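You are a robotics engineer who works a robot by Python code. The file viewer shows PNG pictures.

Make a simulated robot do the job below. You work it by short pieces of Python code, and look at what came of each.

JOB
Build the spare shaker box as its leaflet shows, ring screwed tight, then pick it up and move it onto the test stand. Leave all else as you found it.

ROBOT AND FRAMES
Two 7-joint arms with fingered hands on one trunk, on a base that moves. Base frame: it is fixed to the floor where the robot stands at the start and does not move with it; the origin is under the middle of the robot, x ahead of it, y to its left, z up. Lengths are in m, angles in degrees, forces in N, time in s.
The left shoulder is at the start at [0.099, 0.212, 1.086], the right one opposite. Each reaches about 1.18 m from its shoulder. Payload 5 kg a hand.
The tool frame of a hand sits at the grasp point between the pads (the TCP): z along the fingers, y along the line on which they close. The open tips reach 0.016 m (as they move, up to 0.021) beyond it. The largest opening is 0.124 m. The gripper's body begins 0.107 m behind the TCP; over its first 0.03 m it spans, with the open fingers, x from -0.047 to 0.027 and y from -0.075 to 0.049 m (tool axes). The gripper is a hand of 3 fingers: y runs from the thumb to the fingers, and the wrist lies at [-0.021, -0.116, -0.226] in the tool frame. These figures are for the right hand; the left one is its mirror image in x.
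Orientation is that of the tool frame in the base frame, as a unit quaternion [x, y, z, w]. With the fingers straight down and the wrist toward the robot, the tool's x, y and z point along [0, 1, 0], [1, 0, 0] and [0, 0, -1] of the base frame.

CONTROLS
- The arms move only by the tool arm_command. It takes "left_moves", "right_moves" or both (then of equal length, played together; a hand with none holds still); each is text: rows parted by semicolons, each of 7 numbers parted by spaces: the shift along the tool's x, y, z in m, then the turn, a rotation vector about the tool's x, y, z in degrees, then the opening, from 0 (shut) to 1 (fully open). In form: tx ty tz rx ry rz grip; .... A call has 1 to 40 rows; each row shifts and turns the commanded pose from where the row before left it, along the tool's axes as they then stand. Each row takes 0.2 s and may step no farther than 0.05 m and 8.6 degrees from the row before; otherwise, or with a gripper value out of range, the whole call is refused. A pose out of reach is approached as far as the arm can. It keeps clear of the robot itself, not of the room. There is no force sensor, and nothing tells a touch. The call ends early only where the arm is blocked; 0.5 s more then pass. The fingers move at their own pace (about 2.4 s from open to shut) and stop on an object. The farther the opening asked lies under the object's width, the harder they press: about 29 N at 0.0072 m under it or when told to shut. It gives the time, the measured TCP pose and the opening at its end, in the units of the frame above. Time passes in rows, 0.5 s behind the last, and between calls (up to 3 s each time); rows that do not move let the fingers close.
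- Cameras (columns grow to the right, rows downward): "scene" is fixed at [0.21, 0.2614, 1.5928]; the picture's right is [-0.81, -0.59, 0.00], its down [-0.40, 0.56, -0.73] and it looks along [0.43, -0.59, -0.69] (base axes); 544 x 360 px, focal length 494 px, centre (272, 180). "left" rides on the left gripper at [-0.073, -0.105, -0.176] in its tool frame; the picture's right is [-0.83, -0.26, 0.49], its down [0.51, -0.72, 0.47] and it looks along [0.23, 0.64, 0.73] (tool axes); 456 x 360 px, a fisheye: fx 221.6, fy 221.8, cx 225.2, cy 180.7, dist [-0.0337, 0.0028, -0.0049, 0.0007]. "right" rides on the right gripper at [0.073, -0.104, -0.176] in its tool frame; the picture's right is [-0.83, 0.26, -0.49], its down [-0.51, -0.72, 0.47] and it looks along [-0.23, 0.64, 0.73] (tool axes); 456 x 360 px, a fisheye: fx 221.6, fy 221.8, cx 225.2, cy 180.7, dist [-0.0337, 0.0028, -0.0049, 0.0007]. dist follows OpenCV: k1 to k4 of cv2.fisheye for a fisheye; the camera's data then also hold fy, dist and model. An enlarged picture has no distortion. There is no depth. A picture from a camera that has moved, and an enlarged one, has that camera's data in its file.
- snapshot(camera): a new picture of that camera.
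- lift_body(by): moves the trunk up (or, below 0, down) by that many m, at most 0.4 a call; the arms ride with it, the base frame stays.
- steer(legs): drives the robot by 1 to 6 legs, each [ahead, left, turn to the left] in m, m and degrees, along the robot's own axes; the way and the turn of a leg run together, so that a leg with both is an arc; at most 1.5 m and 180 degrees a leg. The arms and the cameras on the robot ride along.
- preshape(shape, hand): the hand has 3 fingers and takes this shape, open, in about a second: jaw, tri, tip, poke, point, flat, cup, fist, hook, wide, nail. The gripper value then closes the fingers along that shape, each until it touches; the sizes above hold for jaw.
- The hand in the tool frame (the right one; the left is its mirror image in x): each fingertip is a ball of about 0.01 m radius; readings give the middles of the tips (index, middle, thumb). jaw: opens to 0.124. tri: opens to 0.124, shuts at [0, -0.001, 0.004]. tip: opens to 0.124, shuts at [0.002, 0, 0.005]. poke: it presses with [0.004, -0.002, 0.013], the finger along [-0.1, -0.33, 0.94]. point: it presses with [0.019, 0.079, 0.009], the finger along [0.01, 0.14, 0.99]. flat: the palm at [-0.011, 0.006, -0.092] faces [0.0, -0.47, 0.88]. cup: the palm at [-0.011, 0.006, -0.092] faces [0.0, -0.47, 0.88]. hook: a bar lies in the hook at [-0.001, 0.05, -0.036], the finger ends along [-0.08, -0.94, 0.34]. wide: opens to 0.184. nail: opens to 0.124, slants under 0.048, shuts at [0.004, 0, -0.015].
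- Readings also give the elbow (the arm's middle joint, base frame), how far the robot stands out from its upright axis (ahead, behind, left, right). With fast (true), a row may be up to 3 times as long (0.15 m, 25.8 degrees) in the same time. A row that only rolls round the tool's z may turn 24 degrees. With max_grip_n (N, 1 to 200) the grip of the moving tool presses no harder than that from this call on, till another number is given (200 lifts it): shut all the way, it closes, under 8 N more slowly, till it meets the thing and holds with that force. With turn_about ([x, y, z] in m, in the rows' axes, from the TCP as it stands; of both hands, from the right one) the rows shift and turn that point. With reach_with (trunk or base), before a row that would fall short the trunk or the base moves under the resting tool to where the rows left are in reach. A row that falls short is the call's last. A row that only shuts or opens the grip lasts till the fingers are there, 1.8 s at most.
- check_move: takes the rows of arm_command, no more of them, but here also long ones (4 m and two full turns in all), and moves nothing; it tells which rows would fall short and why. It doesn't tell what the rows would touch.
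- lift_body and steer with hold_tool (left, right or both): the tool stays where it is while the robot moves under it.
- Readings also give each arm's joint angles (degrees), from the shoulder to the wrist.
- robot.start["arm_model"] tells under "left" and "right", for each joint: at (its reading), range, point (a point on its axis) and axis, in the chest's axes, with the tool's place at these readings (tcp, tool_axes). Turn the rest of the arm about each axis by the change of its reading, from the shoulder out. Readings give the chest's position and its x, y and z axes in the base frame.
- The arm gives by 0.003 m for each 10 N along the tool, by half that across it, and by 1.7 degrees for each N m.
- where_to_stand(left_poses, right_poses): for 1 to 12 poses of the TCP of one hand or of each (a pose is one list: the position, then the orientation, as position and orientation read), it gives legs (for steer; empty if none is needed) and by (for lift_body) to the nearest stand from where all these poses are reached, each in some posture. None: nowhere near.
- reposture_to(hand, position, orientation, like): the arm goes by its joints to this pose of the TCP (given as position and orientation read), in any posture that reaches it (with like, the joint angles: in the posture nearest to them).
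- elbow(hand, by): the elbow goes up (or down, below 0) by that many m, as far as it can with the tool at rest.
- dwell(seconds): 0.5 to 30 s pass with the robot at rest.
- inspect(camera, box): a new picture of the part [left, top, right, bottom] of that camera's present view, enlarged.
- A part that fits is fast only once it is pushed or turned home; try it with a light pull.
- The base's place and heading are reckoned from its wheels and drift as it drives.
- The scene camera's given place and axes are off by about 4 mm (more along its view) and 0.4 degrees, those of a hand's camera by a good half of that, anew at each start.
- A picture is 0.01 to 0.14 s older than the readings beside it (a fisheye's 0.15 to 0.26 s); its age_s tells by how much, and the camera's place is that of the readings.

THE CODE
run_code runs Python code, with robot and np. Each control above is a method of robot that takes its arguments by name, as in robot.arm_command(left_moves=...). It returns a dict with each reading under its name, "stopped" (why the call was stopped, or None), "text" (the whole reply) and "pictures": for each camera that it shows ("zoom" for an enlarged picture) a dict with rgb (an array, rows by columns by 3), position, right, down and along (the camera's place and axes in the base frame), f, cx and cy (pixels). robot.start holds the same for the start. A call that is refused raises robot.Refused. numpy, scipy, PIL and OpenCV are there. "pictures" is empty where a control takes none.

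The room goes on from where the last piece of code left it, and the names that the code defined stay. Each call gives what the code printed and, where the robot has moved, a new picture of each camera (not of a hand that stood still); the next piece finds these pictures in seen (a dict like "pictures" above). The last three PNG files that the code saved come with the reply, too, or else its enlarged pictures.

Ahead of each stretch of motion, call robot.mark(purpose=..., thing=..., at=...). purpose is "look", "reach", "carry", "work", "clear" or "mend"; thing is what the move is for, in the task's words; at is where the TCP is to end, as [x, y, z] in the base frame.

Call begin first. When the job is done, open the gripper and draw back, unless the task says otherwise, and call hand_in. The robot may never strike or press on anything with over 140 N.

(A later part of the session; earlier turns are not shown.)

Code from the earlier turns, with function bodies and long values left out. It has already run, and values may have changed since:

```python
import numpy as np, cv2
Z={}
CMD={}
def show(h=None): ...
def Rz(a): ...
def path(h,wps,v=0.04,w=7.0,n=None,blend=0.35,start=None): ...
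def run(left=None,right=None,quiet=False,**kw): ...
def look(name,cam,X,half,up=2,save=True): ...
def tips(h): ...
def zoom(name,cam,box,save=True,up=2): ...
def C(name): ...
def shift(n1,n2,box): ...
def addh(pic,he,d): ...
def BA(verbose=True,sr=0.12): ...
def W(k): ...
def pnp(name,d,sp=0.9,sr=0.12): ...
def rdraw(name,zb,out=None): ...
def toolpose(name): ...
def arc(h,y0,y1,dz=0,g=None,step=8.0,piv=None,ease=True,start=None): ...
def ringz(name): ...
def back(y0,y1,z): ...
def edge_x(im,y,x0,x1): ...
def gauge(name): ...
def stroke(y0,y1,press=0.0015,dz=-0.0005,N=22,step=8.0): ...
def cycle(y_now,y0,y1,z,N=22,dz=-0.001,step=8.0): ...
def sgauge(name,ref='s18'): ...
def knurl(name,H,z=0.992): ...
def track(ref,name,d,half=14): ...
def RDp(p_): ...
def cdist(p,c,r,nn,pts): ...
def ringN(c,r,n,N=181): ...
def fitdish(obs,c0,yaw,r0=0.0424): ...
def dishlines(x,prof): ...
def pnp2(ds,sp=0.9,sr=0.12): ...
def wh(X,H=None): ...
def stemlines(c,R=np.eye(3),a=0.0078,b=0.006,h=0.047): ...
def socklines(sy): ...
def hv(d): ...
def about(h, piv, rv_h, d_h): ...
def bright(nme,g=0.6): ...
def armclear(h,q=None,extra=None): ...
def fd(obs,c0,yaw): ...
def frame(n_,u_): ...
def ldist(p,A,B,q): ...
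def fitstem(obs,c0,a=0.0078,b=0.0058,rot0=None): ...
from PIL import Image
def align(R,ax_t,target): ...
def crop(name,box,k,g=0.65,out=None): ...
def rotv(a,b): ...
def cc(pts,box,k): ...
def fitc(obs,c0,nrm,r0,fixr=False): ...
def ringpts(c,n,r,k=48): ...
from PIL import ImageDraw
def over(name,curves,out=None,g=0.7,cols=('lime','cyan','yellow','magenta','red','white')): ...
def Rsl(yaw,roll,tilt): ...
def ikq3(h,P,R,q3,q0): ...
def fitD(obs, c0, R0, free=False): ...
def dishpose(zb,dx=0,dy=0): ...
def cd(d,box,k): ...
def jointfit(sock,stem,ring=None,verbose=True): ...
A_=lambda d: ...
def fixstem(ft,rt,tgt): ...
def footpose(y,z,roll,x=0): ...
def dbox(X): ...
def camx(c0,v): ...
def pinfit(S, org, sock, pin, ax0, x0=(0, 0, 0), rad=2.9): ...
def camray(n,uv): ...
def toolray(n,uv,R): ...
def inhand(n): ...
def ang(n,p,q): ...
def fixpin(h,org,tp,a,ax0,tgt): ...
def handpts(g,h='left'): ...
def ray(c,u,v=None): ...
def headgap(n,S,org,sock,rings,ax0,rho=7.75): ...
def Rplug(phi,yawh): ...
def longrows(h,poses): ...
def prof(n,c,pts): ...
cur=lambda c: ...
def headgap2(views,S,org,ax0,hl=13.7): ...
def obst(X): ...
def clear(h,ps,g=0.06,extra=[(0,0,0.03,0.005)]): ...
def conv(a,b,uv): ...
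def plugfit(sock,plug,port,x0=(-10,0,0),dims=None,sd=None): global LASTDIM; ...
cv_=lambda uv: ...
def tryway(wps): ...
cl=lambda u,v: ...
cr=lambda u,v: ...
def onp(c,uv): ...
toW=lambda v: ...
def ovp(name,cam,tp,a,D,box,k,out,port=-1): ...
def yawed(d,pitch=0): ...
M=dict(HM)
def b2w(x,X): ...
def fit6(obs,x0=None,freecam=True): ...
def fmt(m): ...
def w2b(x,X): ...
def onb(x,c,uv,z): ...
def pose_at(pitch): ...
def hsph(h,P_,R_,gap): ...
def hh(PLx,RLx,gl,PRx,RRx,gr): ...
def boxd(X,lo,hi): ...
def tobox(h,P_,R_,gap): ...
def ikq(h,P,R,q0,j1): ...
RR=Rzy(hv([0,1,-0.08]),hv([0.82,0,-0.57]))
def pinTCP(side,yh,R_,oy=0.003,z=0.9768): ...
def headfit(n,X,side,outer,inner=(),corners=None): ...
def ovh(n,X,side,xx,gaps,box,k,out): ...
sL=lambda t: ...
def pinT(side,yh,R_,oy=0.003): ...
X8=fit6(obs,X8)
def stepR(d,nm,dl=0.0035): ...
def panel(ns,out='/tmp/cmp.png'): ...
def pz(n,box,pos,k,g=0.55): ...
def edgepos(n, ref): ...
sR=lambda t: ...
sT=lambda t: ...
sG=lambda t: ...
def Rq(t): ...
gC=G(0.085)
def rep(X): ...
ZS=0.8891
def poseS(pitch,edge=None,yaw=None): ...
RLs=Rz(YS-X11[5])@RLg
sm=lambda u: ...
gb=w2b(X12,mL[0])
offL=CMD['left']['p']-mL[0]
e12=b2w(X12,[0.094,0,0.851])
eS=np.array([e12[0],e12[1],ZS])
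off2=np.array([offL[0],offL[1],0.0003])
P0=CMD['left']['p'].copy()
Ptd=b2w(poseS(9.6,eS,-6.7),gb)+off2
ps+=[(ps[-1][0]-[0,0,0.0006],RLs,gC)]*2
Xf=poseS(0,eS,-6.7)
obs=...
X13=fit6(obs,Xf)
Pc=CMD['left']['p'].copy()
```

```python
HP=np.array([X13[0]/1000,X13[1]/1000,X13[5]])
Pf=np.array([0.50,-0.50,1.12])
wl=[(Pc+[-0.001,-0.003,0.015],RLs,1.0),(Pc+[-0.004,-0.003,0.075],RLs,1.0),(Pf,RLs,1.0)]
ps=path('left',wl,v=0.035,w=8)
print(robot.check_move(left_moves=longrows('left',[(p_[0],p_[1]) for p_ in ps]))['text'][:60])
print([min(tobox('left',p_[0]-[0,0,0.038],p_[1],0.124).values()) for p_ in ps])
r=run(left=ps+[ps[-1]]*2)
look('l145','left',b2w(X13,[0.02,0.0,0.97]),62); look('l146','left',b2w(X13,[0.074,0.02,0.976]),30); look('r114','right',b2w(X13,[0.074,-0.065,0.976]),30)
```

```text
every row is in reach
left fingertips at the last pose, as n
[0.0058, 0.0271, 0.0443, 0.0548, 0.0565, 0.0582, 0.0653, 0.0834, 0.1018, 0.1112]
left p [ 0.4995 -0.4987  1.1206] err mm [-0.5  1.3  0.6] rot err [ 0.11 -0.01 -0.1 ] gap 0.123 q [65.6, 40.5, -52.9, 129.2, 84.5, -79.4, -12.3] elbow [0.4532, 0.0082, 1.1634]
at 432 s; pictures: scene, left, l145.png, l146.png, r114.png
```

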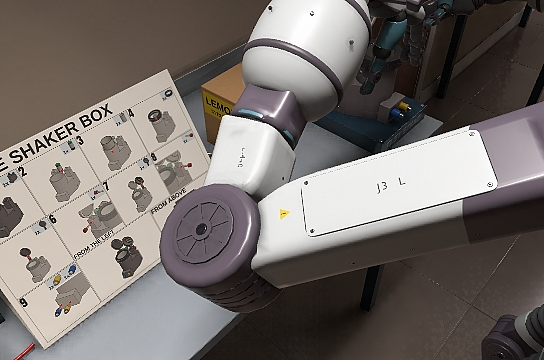

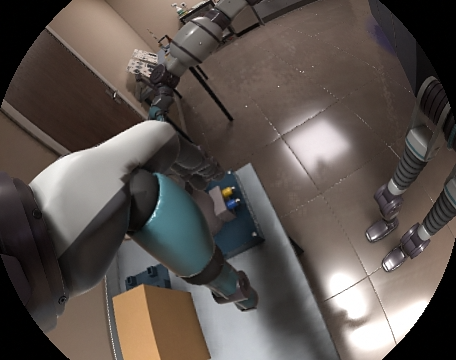

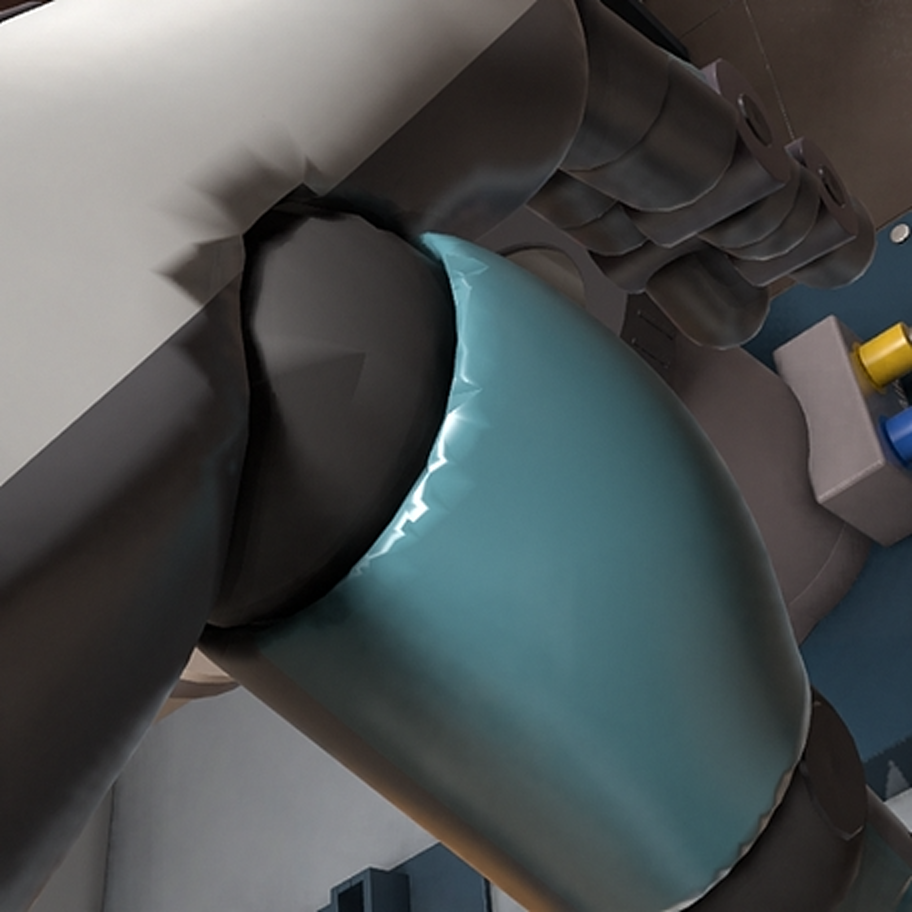

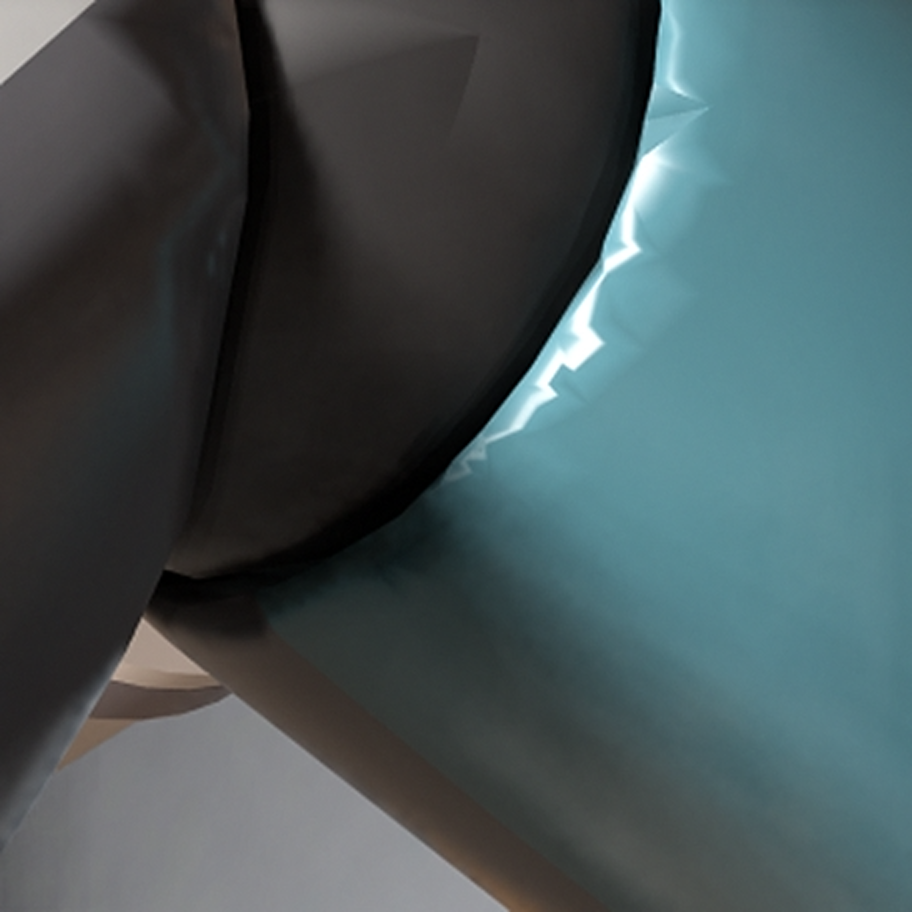

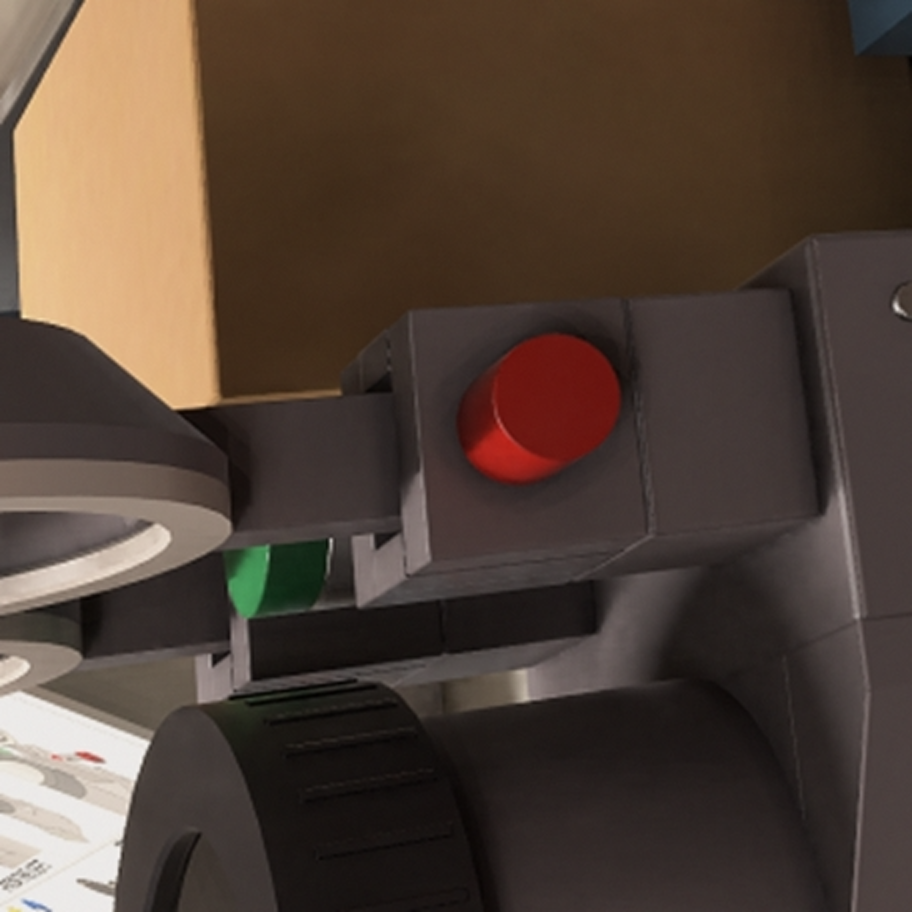

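```python
M['Rm+-']=np.array([0.0895,-0.0597,0.9599]); M['Rb+-']=np.array([0.0895,-0.0597,0.9364])
c114={'R+-':(410,311),'R--':(431,566),'R-+':(358,607),'Rm--':(652,533),'Rm+-':(625,298),'Rb--':(821,513),'Rb+-':(791,290)}
headfit('r114',X13,-1,[(493,395),(505,360),(555,334),(600,350),(620,400),(600,447),(560,463),(510,437)],[(458,425),(467,392),(468,458),(495,479),(520,484)],c114)
c102={'R+-':(350,254),'R--':(410,597),'R-+':(268,657),'Rm--':(668,541),'Rm+-':(602,224),'Rb--':(860,501)}
headfit('r102',X8,-1,[(490,360),(505,310),(555,282),(615,305),(641,370),(620,430),(570,456),(510,420)],[(424,400),(435,355),(435,450),(470,483),(503,490)],c102)
im=Image.new('RGB',(1440,560))
for i,(n,(u,v)) in enumerate((('l90',(325,600)),('l136',(287,635)),('l144',(292,652)))):
    t=Image.fromarray((255*(C(n)['rgb']/255.)**0.55).astype('uint8')).crop((u-60,v-80,u+60,v+60)).resize((480,560),Image.BICUBIC); ImageDraw.Draw(t).text((5,5),n,fill='yellow'); im.paste(t,(480*i,0))
im.save('/tmp/cmp.png')
look('r115','right',b2w(X13,[0.02,-0.03,0.97]),85); zoom('s61','scene',[320,50,455,140])
```

```text
r114 gap,dx,dz,dr [ 2.15 -0.15 -0.08  0.32] cam [ 1.55  5.26  4.53 -0.04  0.86 -0.03] rms 0.155
r102 gap,dx,dz,dr [ 0.81 -0.57 -0.14  0.25] cam [ 2.04  1.35 -0.35 -0.05  0.32  0.33] rms 0.134
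at 432 s; pictures: cmp.png, r115.png, s61.png
```

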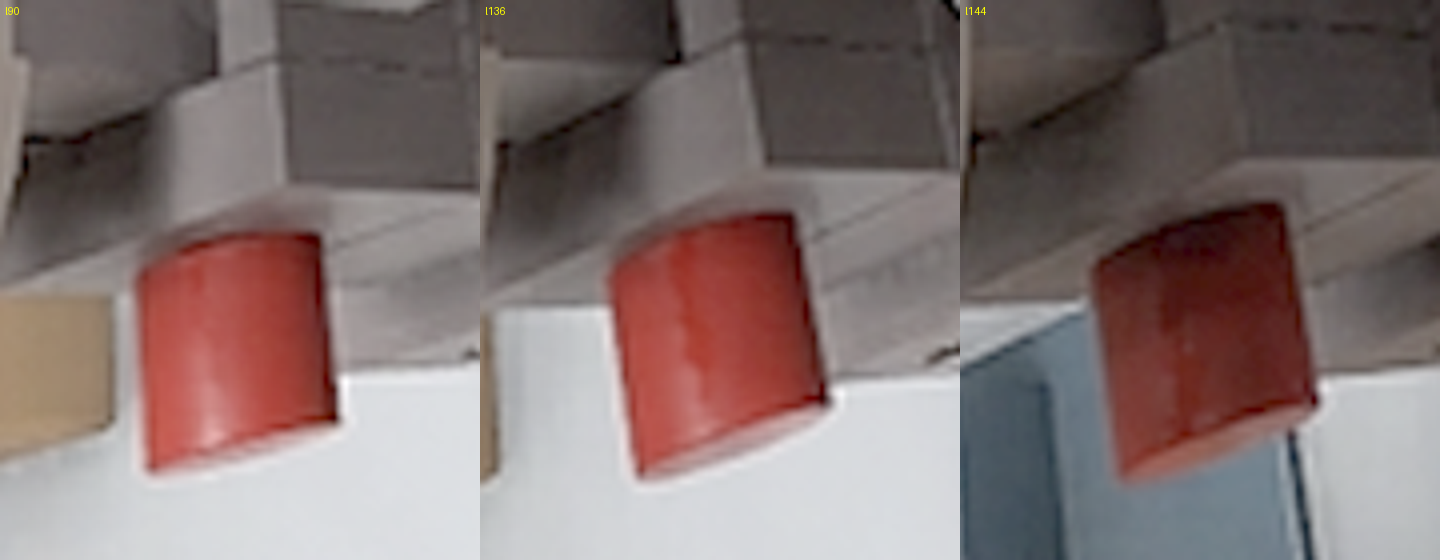

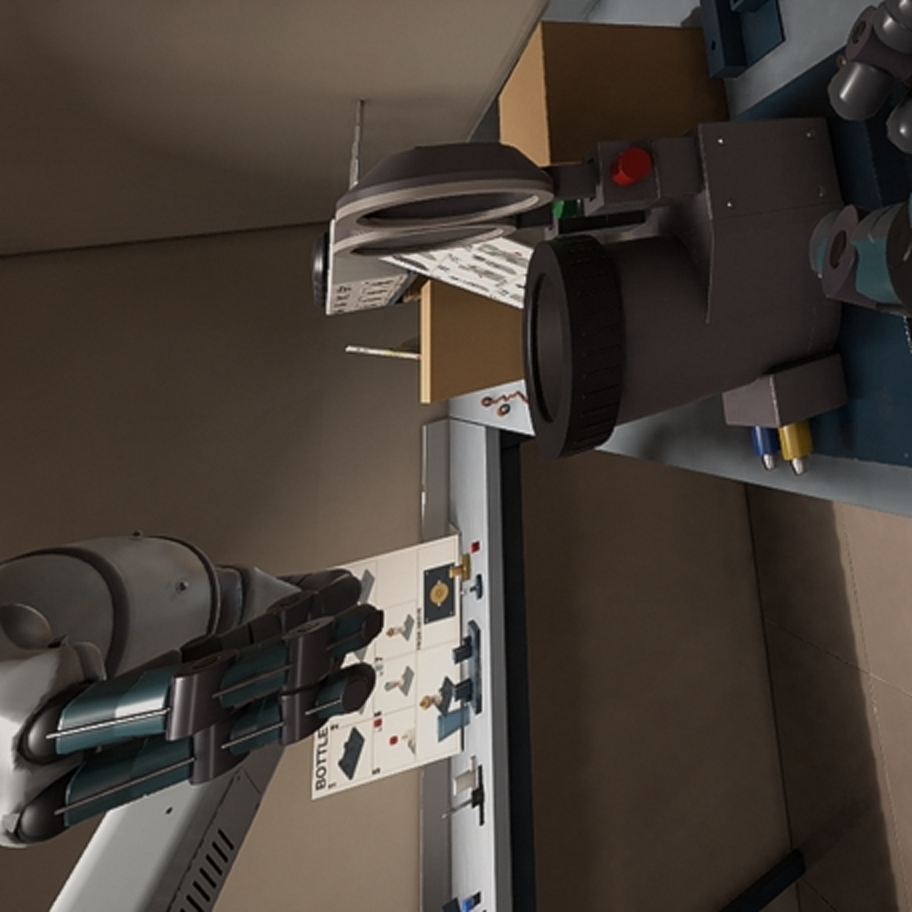

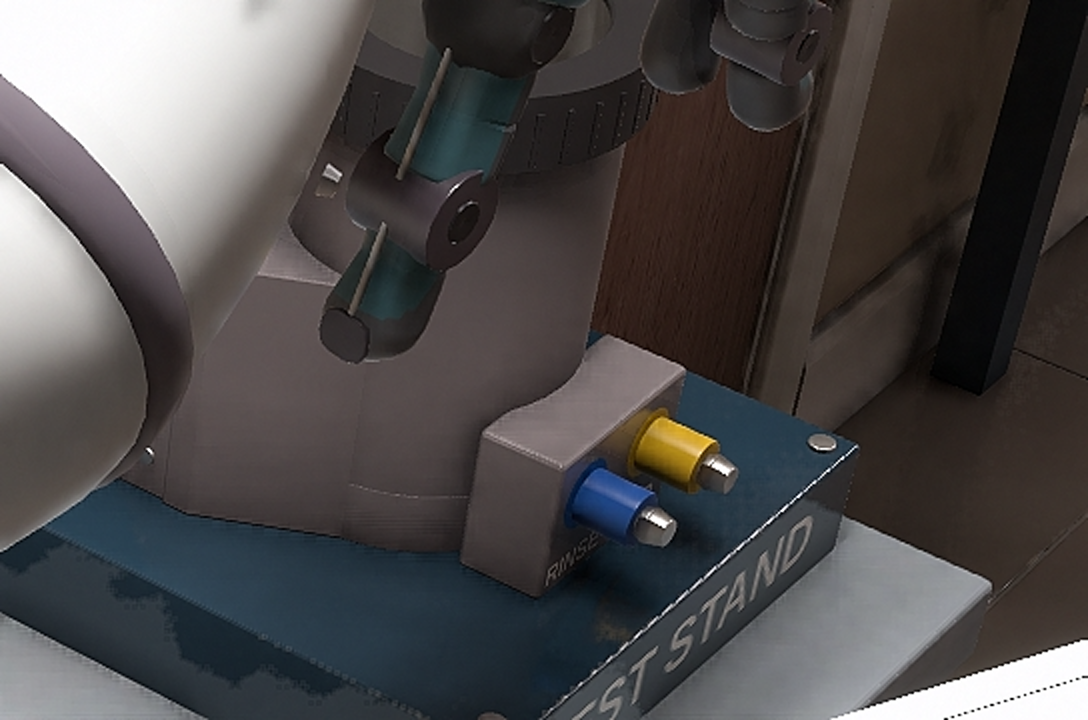

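```python
XS=np.array([602.8,-686.0,889.1,0,0,-6.8])
exs=Rz(-6.8)@[1,0,0]; eys=Rz(-6.8)@[0,1,0]
RRs=Rz(-6.2)@RR
Ph2=b2w(XS,[0.0741,-0.103,0.9757])+RRs[:,1]*0.003+exs*0.001
wps=[(Ph2-eys*0.04+[0,0,0.002],RRs,0.0),(Ph2,RRs,0.0)]
ps=path('right',wps,v=0.025,w=7)
print(Ph2,robot.check_move(right_moves=longrows('right',[(p_[0],p_[1]) for p_ in ps]+[(Ph2+eys*0.02,RRs)]))['text'][:80],clear('right',ps,g=0.1)['stand'])
robot.mark(purpose='reach',thing='right red pin, to make sure it is home after the carry',at=[float(v) for v in Ph2])
r=run(right=ps+[ps[-1]]*3,max_grip_n=20)
print([np.round(w2b(XS,t),4) for t in tips('right')])
look('r116','right',b2w(XS,[0.074,-0.065,0.976]),33)
```

```text
[ 0.6676 -0.7976  1.0121] every row is in reach
right fingertips at the last pose, as now bent (base frame (np.float64(0.085), 7)
right p [ 0.6657 -0.7995  1.0115] err mm [-1.9085 -1.9051 -0.5968] rot err [ 0.1   0.2  -0.05] gap 0.0001 q [30.5, 64.3, -35.6, 97.9, -54.7, 36.2, -135.0] elbow [0.1054, -1.0922, 1.1649]
[array([ 0.0859, -0.1003,  0.9807]), array([ 0.072 , -0.1024,  0.9605]), array([ 0.0711, -0.1026,  0.9774])]
at 435 s; pictures: scene, right, r116.png
```

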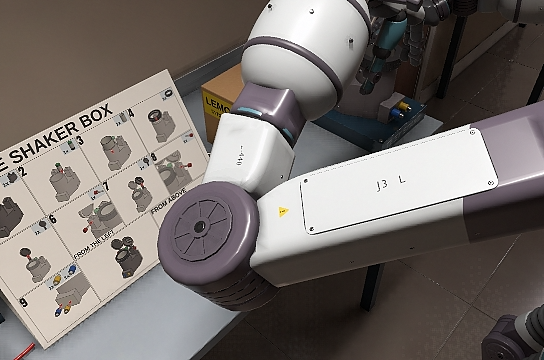

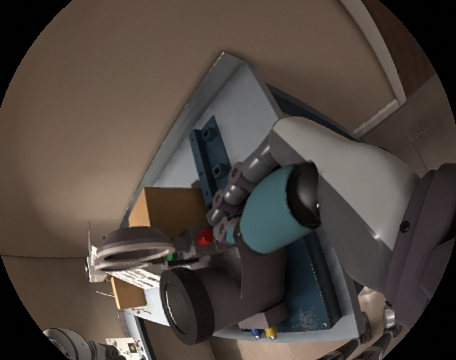

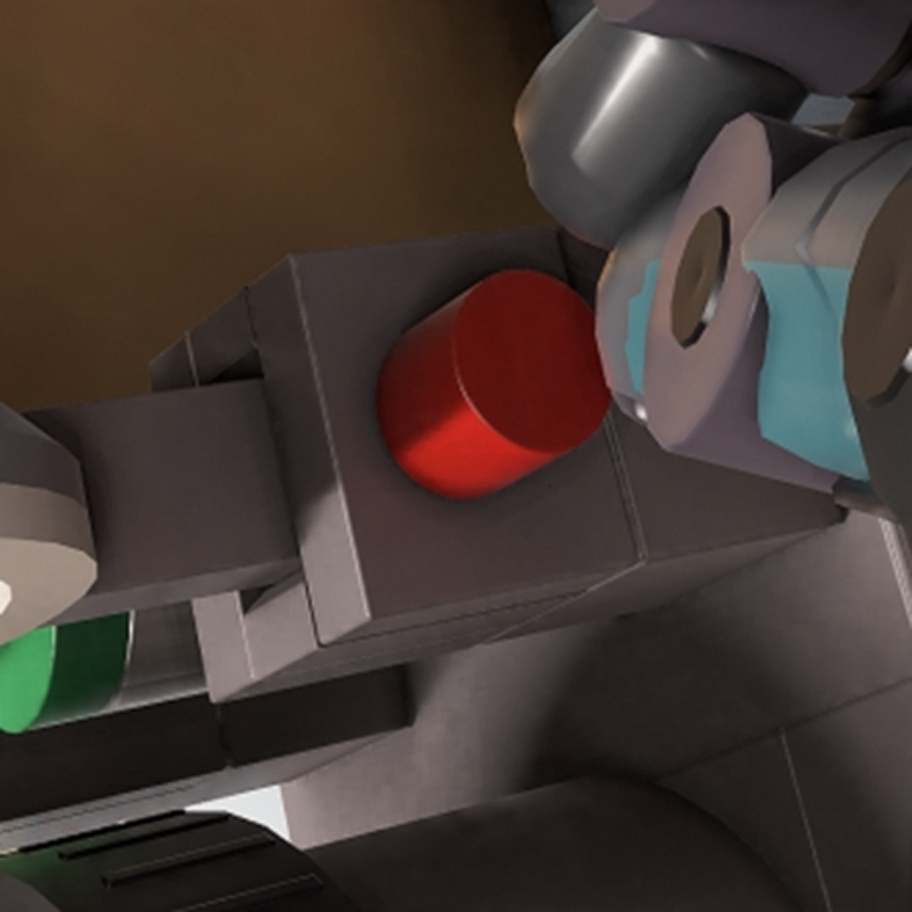

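```python
c116={'R+-':(292,256),'R--':(371,618),'R-+':(214,702),'R++':(150,365),'Rs1':(319,646),'Rs2':(253,681),'Rm--':(643,560),'Rm+-':(556,227),'Rb--':(845,517)}
xx=headfit('r116',XS,-1,[(453,345),(470,293),(520,270),(570,288),(470,402),(505,440),(550,453),(595,432)],[(377,400),(390,352),(388,447),(420,483),(462,499)],c116)
c100={'R+-':(320,241),'R--':(389,588),'R-+':(231,662),'R++':(175,346),'Rs1':(338,613),'Rs2':(272,645)}
headfit('r100',X8,-1,[(476,335),(492,285),(535,265),(580,278),(490,390),(520,422)],[(400,385),(412,337),(411,432),(442,466),(483,480)],c100)
c96={'R+-':(311,238),'R--':(385,588),'R-+':(219,665),'R++':(159,343),'Rs1':(332,613),'Rs2':(260,645)}
X14=fit6({'r116':c116},XS); print([np.round(w2b(X14,t),4) for t in tips('right')])
ovh('r116',XS,-1,xx,[(0.8,'cyan')],(140,200,700,720),2,'/tmp/a.png')
```

```text
r116 gap,dx,dz,dr [ 1.7  -0.34 -0.02  0.22] cam [-2.73  3.55 -4.9   0.4   0.14 -0.66] rms 0.136
r100 gap,dx,dz,dr [ 1.78 -0.37 -0.11  0.27] cam [-3.68  0.68  0.17 -0.26 -0.58 -0.56] rms 0.092
pose [ 602.8 -691.7  892.1   -0.5   -0.1   -6.1] res [ 0.   0.  -0.   0.  -0.  -0.  -0.2 -0.2 -0.   0.2  0.2  0.  -0.2 -0.1  0.3 -0.1  0.3 -0.1 -0.3  0.2 -0.1 -0.2  0.   0.3]
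[array([ 0.0842, -0.0969,  0.9766]), array([ 0.0703, -0.0986,  0.9564]), array([ 0.0694, -0.099 ,  0.9734])]
at 435 s; pictures: a.png
```

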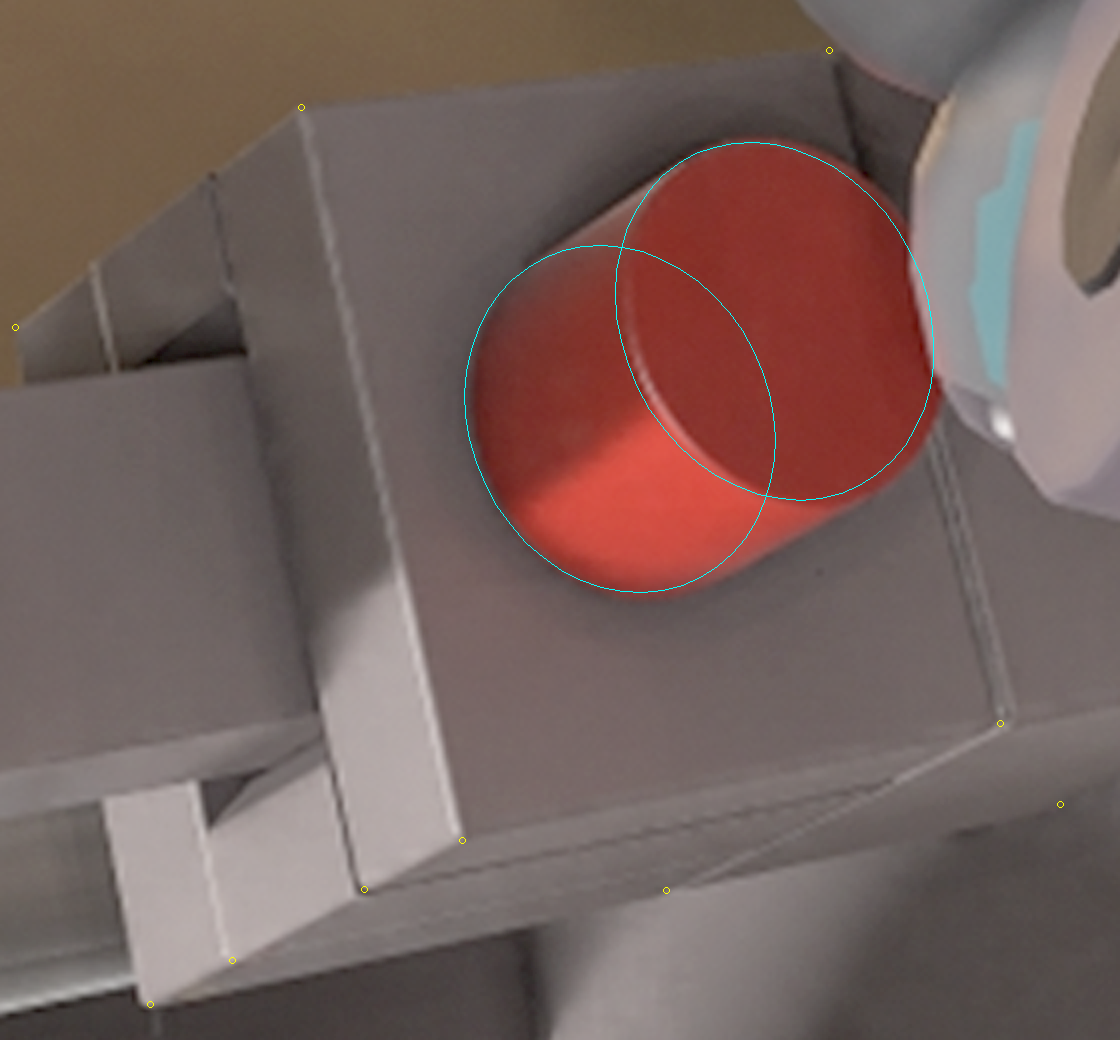

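```python
zoom('s62','scene',[360,80,440,133],False)
Pn2=Ph2+exs*0.0028
robot.mark(purpose='work',thing='right red pin: nudge it home',at=[float(v) for v in Pn2+eys*0.014])
r=run(right=[(Pn2+eys*d,RRs,0.0) for d in (0.003,0.006,0.0085,0.0105,0.012,0.013,0.014,0.014)])
zoom('s63','scene',[360,80,440,133],False); print(shift('s62','s63',(300,170,650,520)))
print([np.round(w2b(XS,t),4) for t in tips('right')])
look('r117','right',b2w(XS,[0.074,-0.065,0.976]),33)
```

```text
right p [ 0.671  -0.7845  1.0122] err mm [-1.0465 -0.4751  0.1032] rot err [ 0.1   0.2  -0.05] gap 0.0001 q [31.7, 63.6, -36.9, 98.7, -56.7, 35.1, -132.9] elbow [0.1141, -1.0895, 1.158]
(array([0., 0.]), 1.0)
[array([ 0.0894, -0.0847,  0.9814]), array([ 0.075 , -0.0865,  0.96  ]), array([ 0.0747, -0.0881,  0.9765])]
at 437 s; pictures: scene, right, r117.png
```

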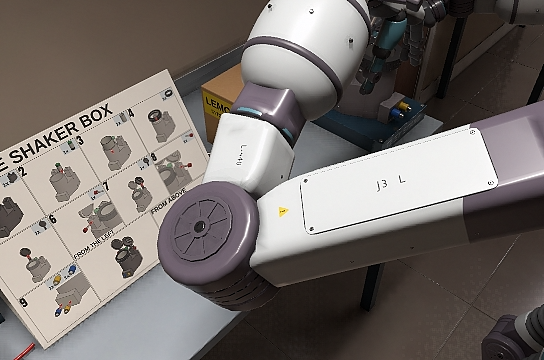

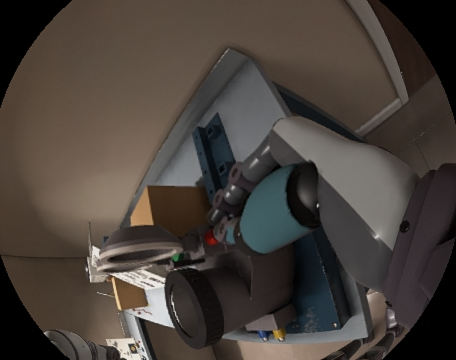

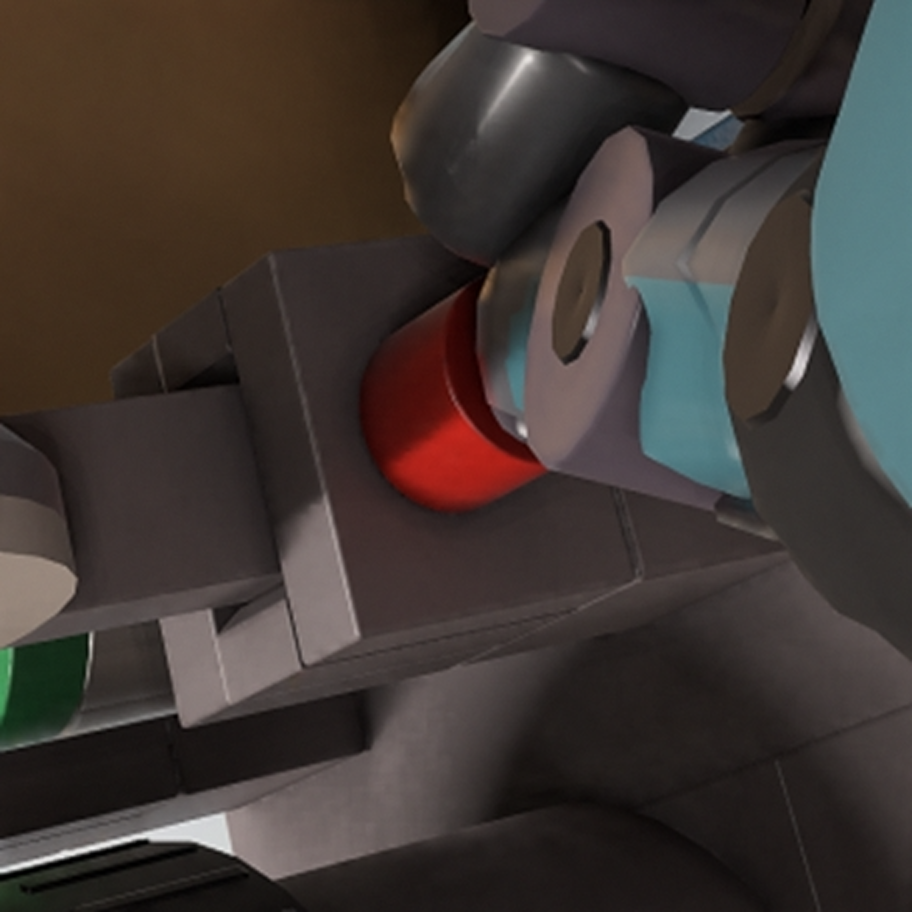

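```python
print(np.abs(Z['s62']['rgb'].astype(int)-Z['s63']['rgb']).mean())
r=run(right=[(Pn2+eys*d,RRs,0.0) for d in (0.015,0.016,0.016)])
zoom('s64','scene',[360,80,440,133]); print(shift('s62','s64',(300,170,650,520)))
print([np.round(w2b(XS,t),4) for t in tips('right')])
look('r118','right',b2w(XS,[0.074,-0.065,0.976]),33)
```

```text
1.2024407679738562
right p [ 0.671  -0.7825  1.0131] err mm [-1.2833 -0.4611  1.0032] rot err [ 0.1   0.2  -0.05] gap 0.0001 q [31.8, 63.6, -37.0, 98.9, -56.9, 35.0, -132.6] elbow [0.1165, -1.0917, 1.1574]
(array([ 0.39, -0.42]), 0.995)
[array([ 0.0891, -0.0828,  0.9823]), array([ 0.0748, -0.0845,  0.9609]), array([ 0.0751, -0.0853,  0.978 ])]
at 437 s; pictures: scene, s64.png, r118.png
```

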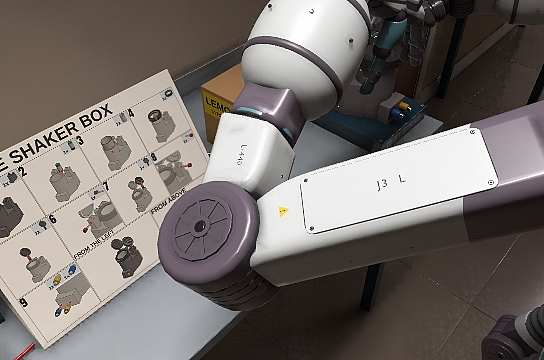

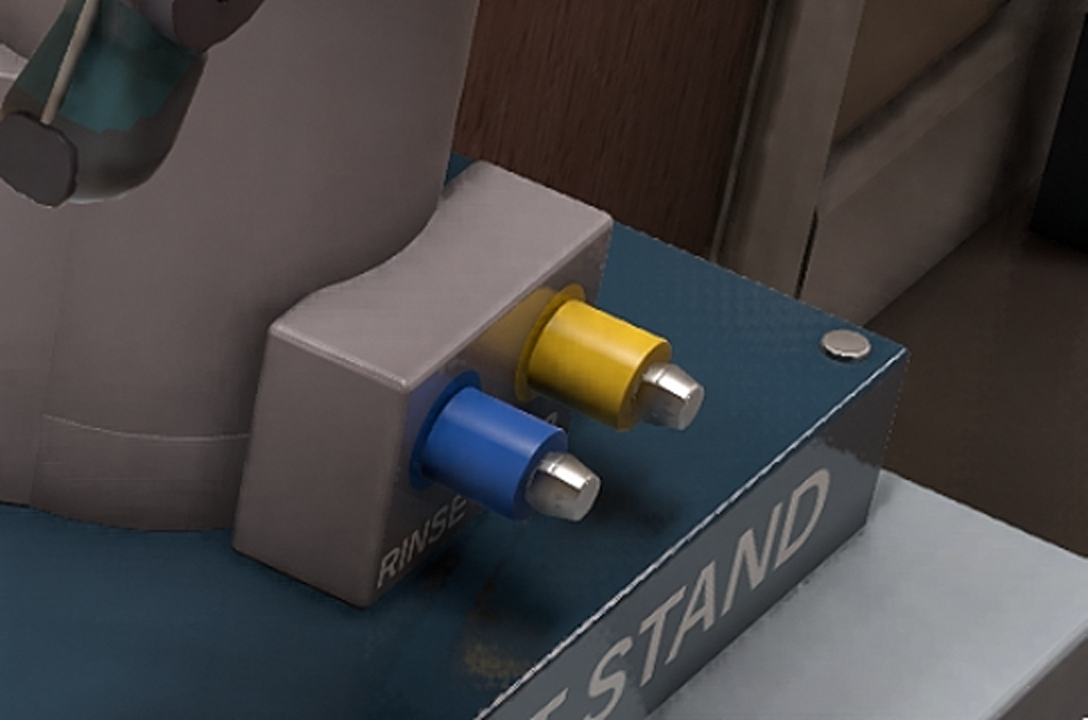

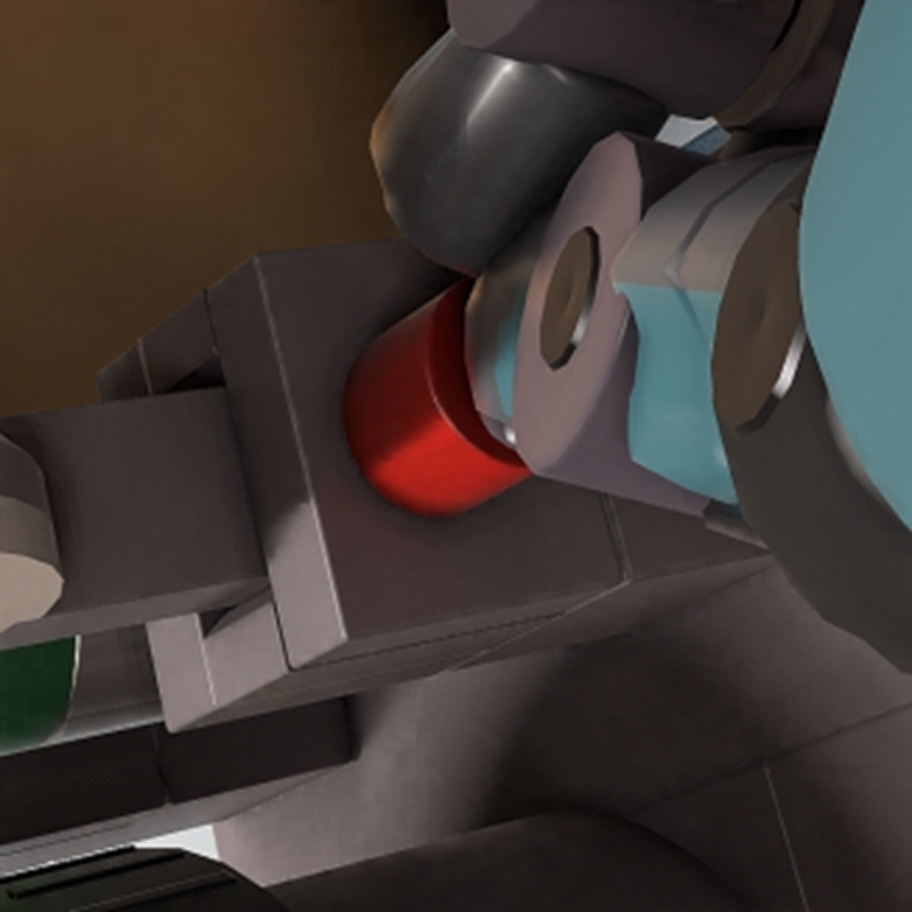

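```python
Pz=Pn2-eys*0.13-exs*0.02+[0,0,0.01]
robot.mark(purpose='clear',thing='shaker box on the test stand',at=[float(v) for v in Pz])
ps=[(Pn2+eys*d,RRs,0.0) for d in (0.014,0.009,0.0)]
ps+=path('right',[(Pn2-eys*0.04,RRs,0.1),(Pz,RRs,1.0)],v=0.022,w=7,start=dict(p=Pn2,R=RRs,g=0.0))
print(robot.check_move(right_moves=longrows('right',[(p_[0],p_[1]) for p_ in ps]))['text'][:40])
r=run(right=ps+[ps[-1]]*5); show('left')
look('r119','right',b2w(XS,[0.02,-0.03,0.97]),95); look('r120','right',b2w(XS,[0.074,-0.065,0.976]),30); zoom('s65','scene',[190,40,450,212])
```

```text
every row is in reach
right fingertips a
right p [ 0.635  -0.9233  1.0227] err mm [-0.137   1.3438  0.6032] rot err [ 0.1   0.2  -0.05] gap 0.1155 q [22.7, 69.2, -25.5, 89.1, -42.2, 47.7, -147.8] elbow [0.0724, -1.1095, 1.1928]
left p [ 0.4996 -0.4985  1.1208] err mm [-0.4  1.5  0.8] rot err [ 0.12  0.11 -0.1 ] gap 0.123 q [66.1, 40.8, -53.6, 129.1, 84.8, -78.9, -12.3] elbow [0.4537, 0.0102, 1.1661]
at 441 s; pictures: scene, right, r119.png, r120.png, s65.png
```

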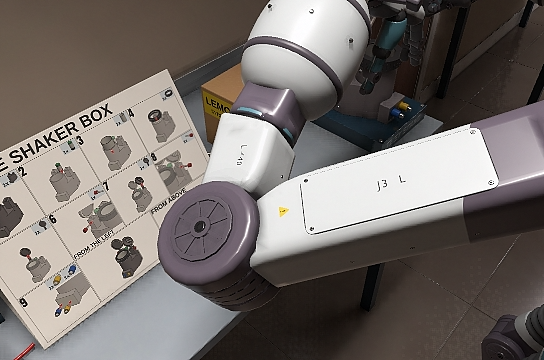

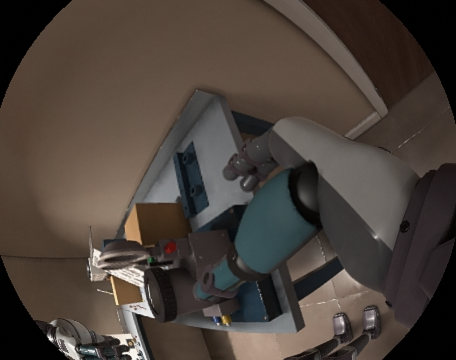

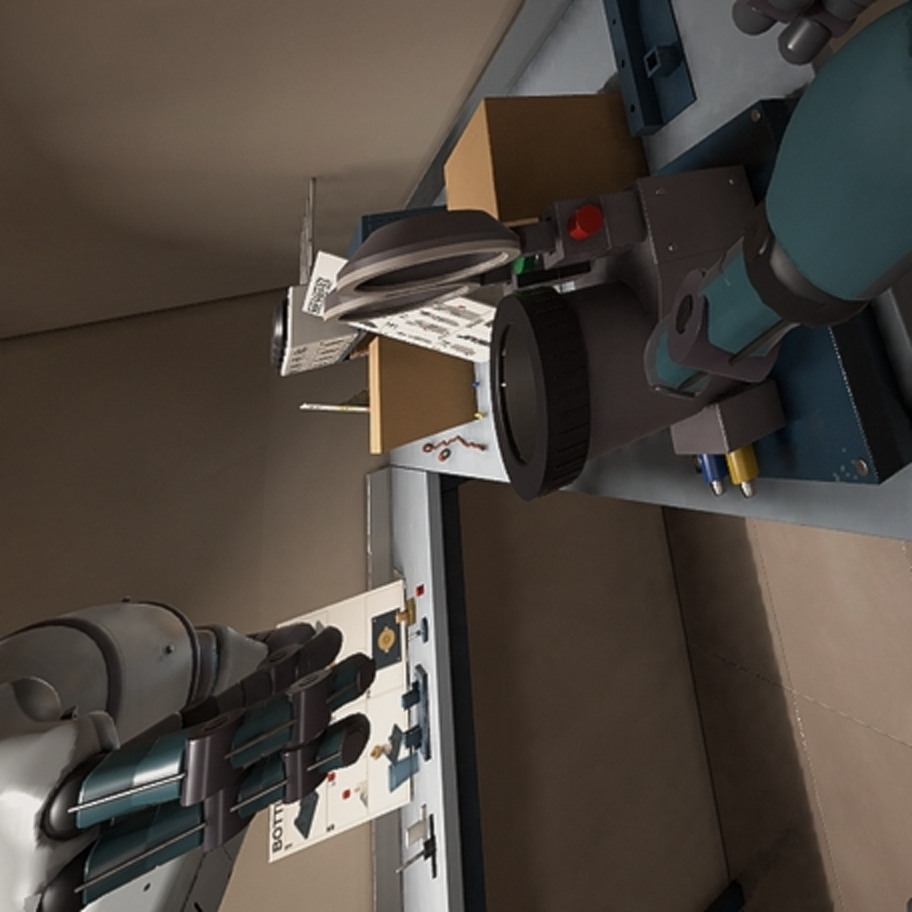

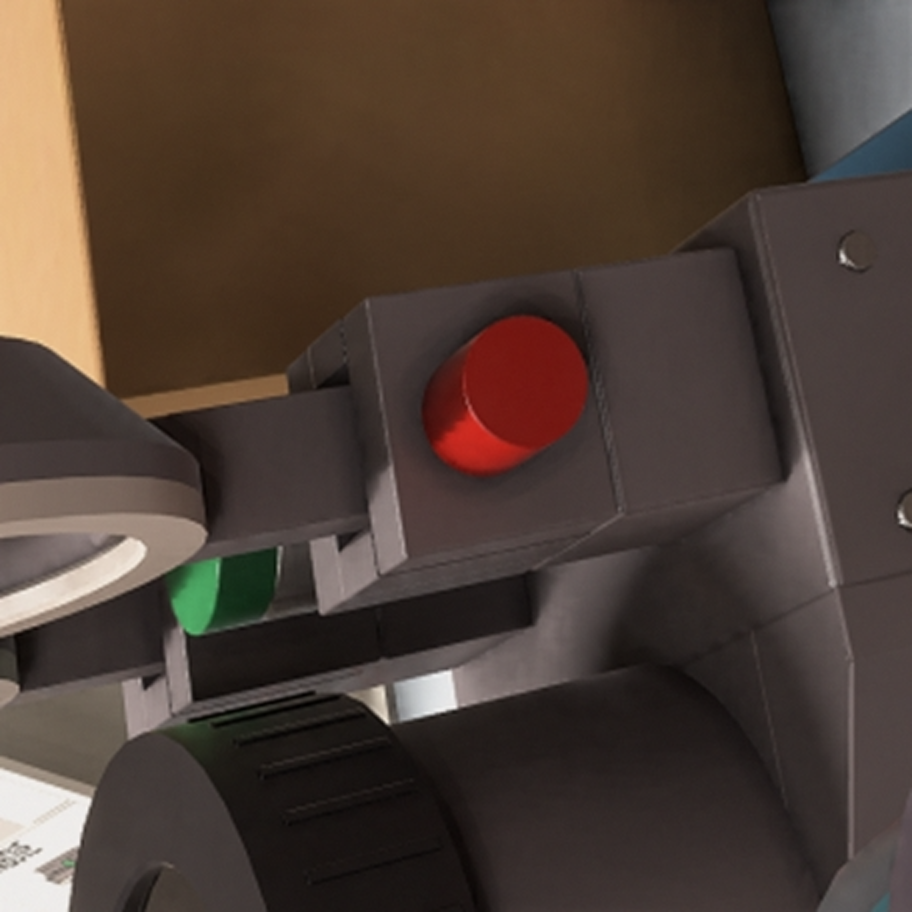

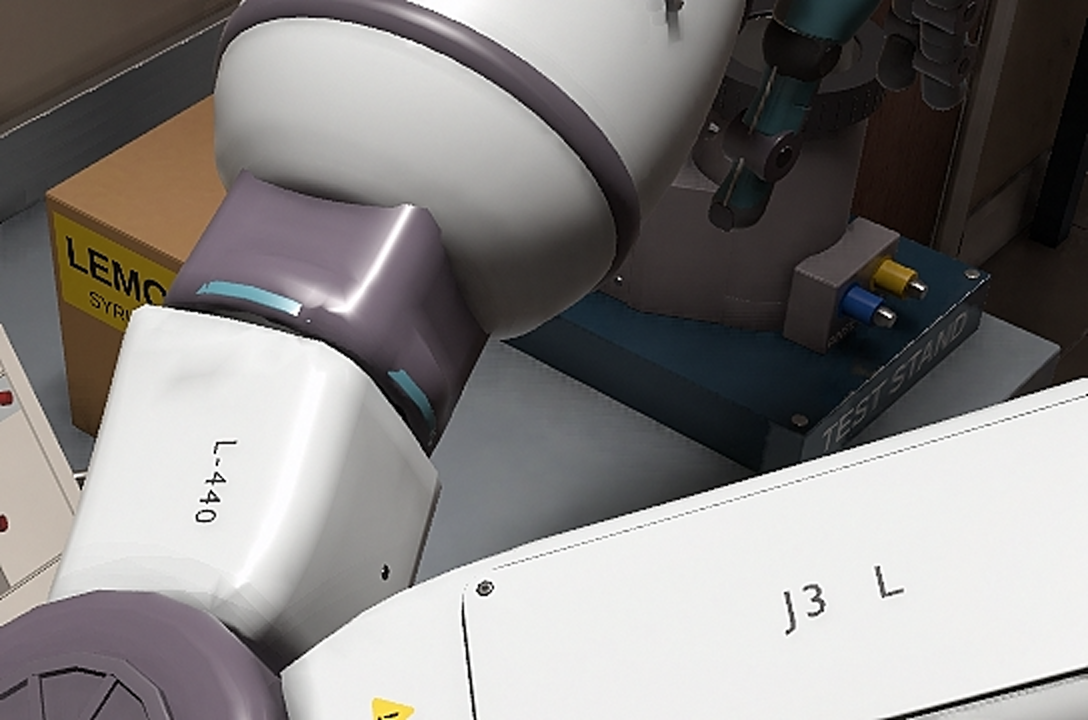

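```python
from PIL import Image
r = robot.snapshot(camera="scene")
Image.fromarray(r["pictures"]["scene"]["rgb"]).resize((1088,720), Image.LANCZOS).save("final_scene.png")
r2 = robot.snapshot(camera="left")
Image.fromarray(r2["pictures"]["left"]["rgb"]).resize((912,720), Image.LANCZOS).save("final_left.png")
r3 = robot.snapshot(camera="right")
Image.fromarray(r3["pictures"]["right"]["rgb"]).resize((912,720), Image.LANCZOS).save("final_right.png")
print(r3["text"][:1200])
```

```text
taken
at 441 s; pictures: final_scene.png, final_left.png, final_right.png
```

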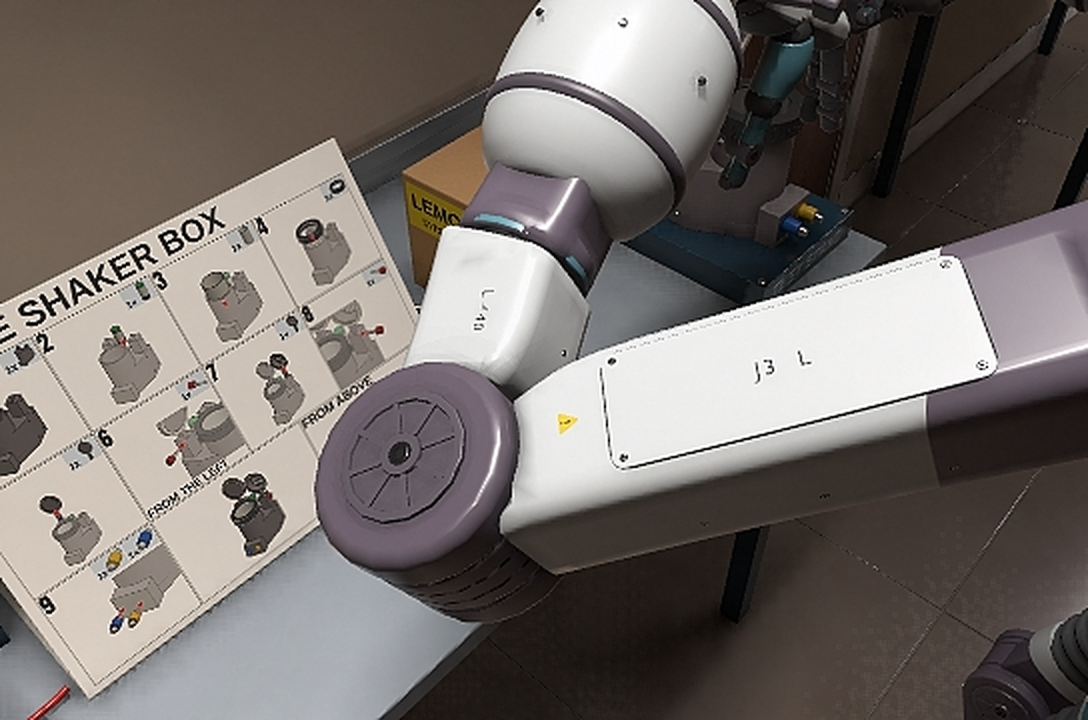

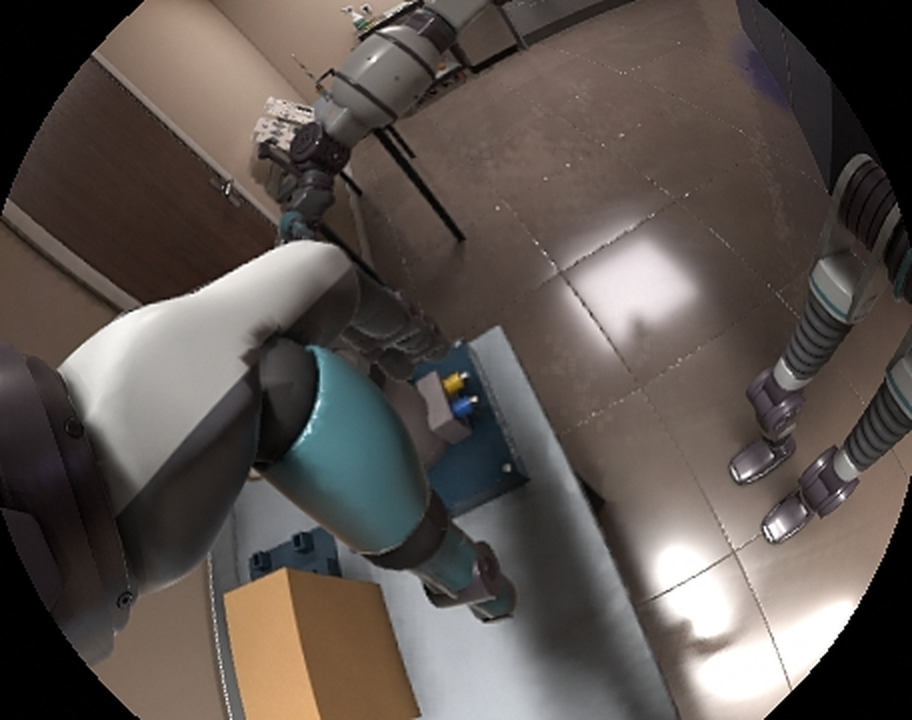

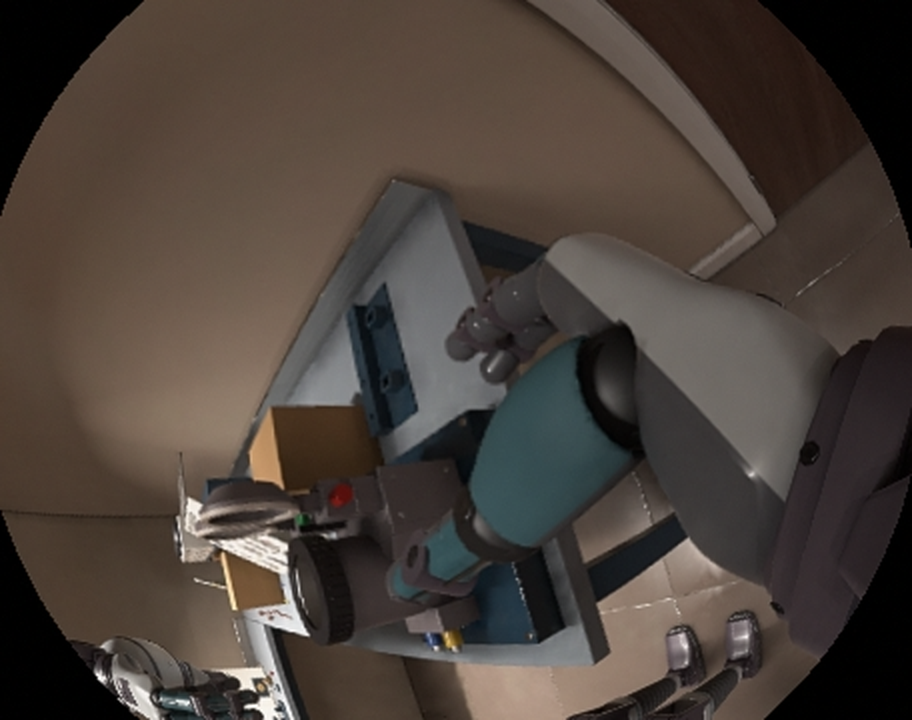

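Request:
hand_in()

```text
Handed in.
```

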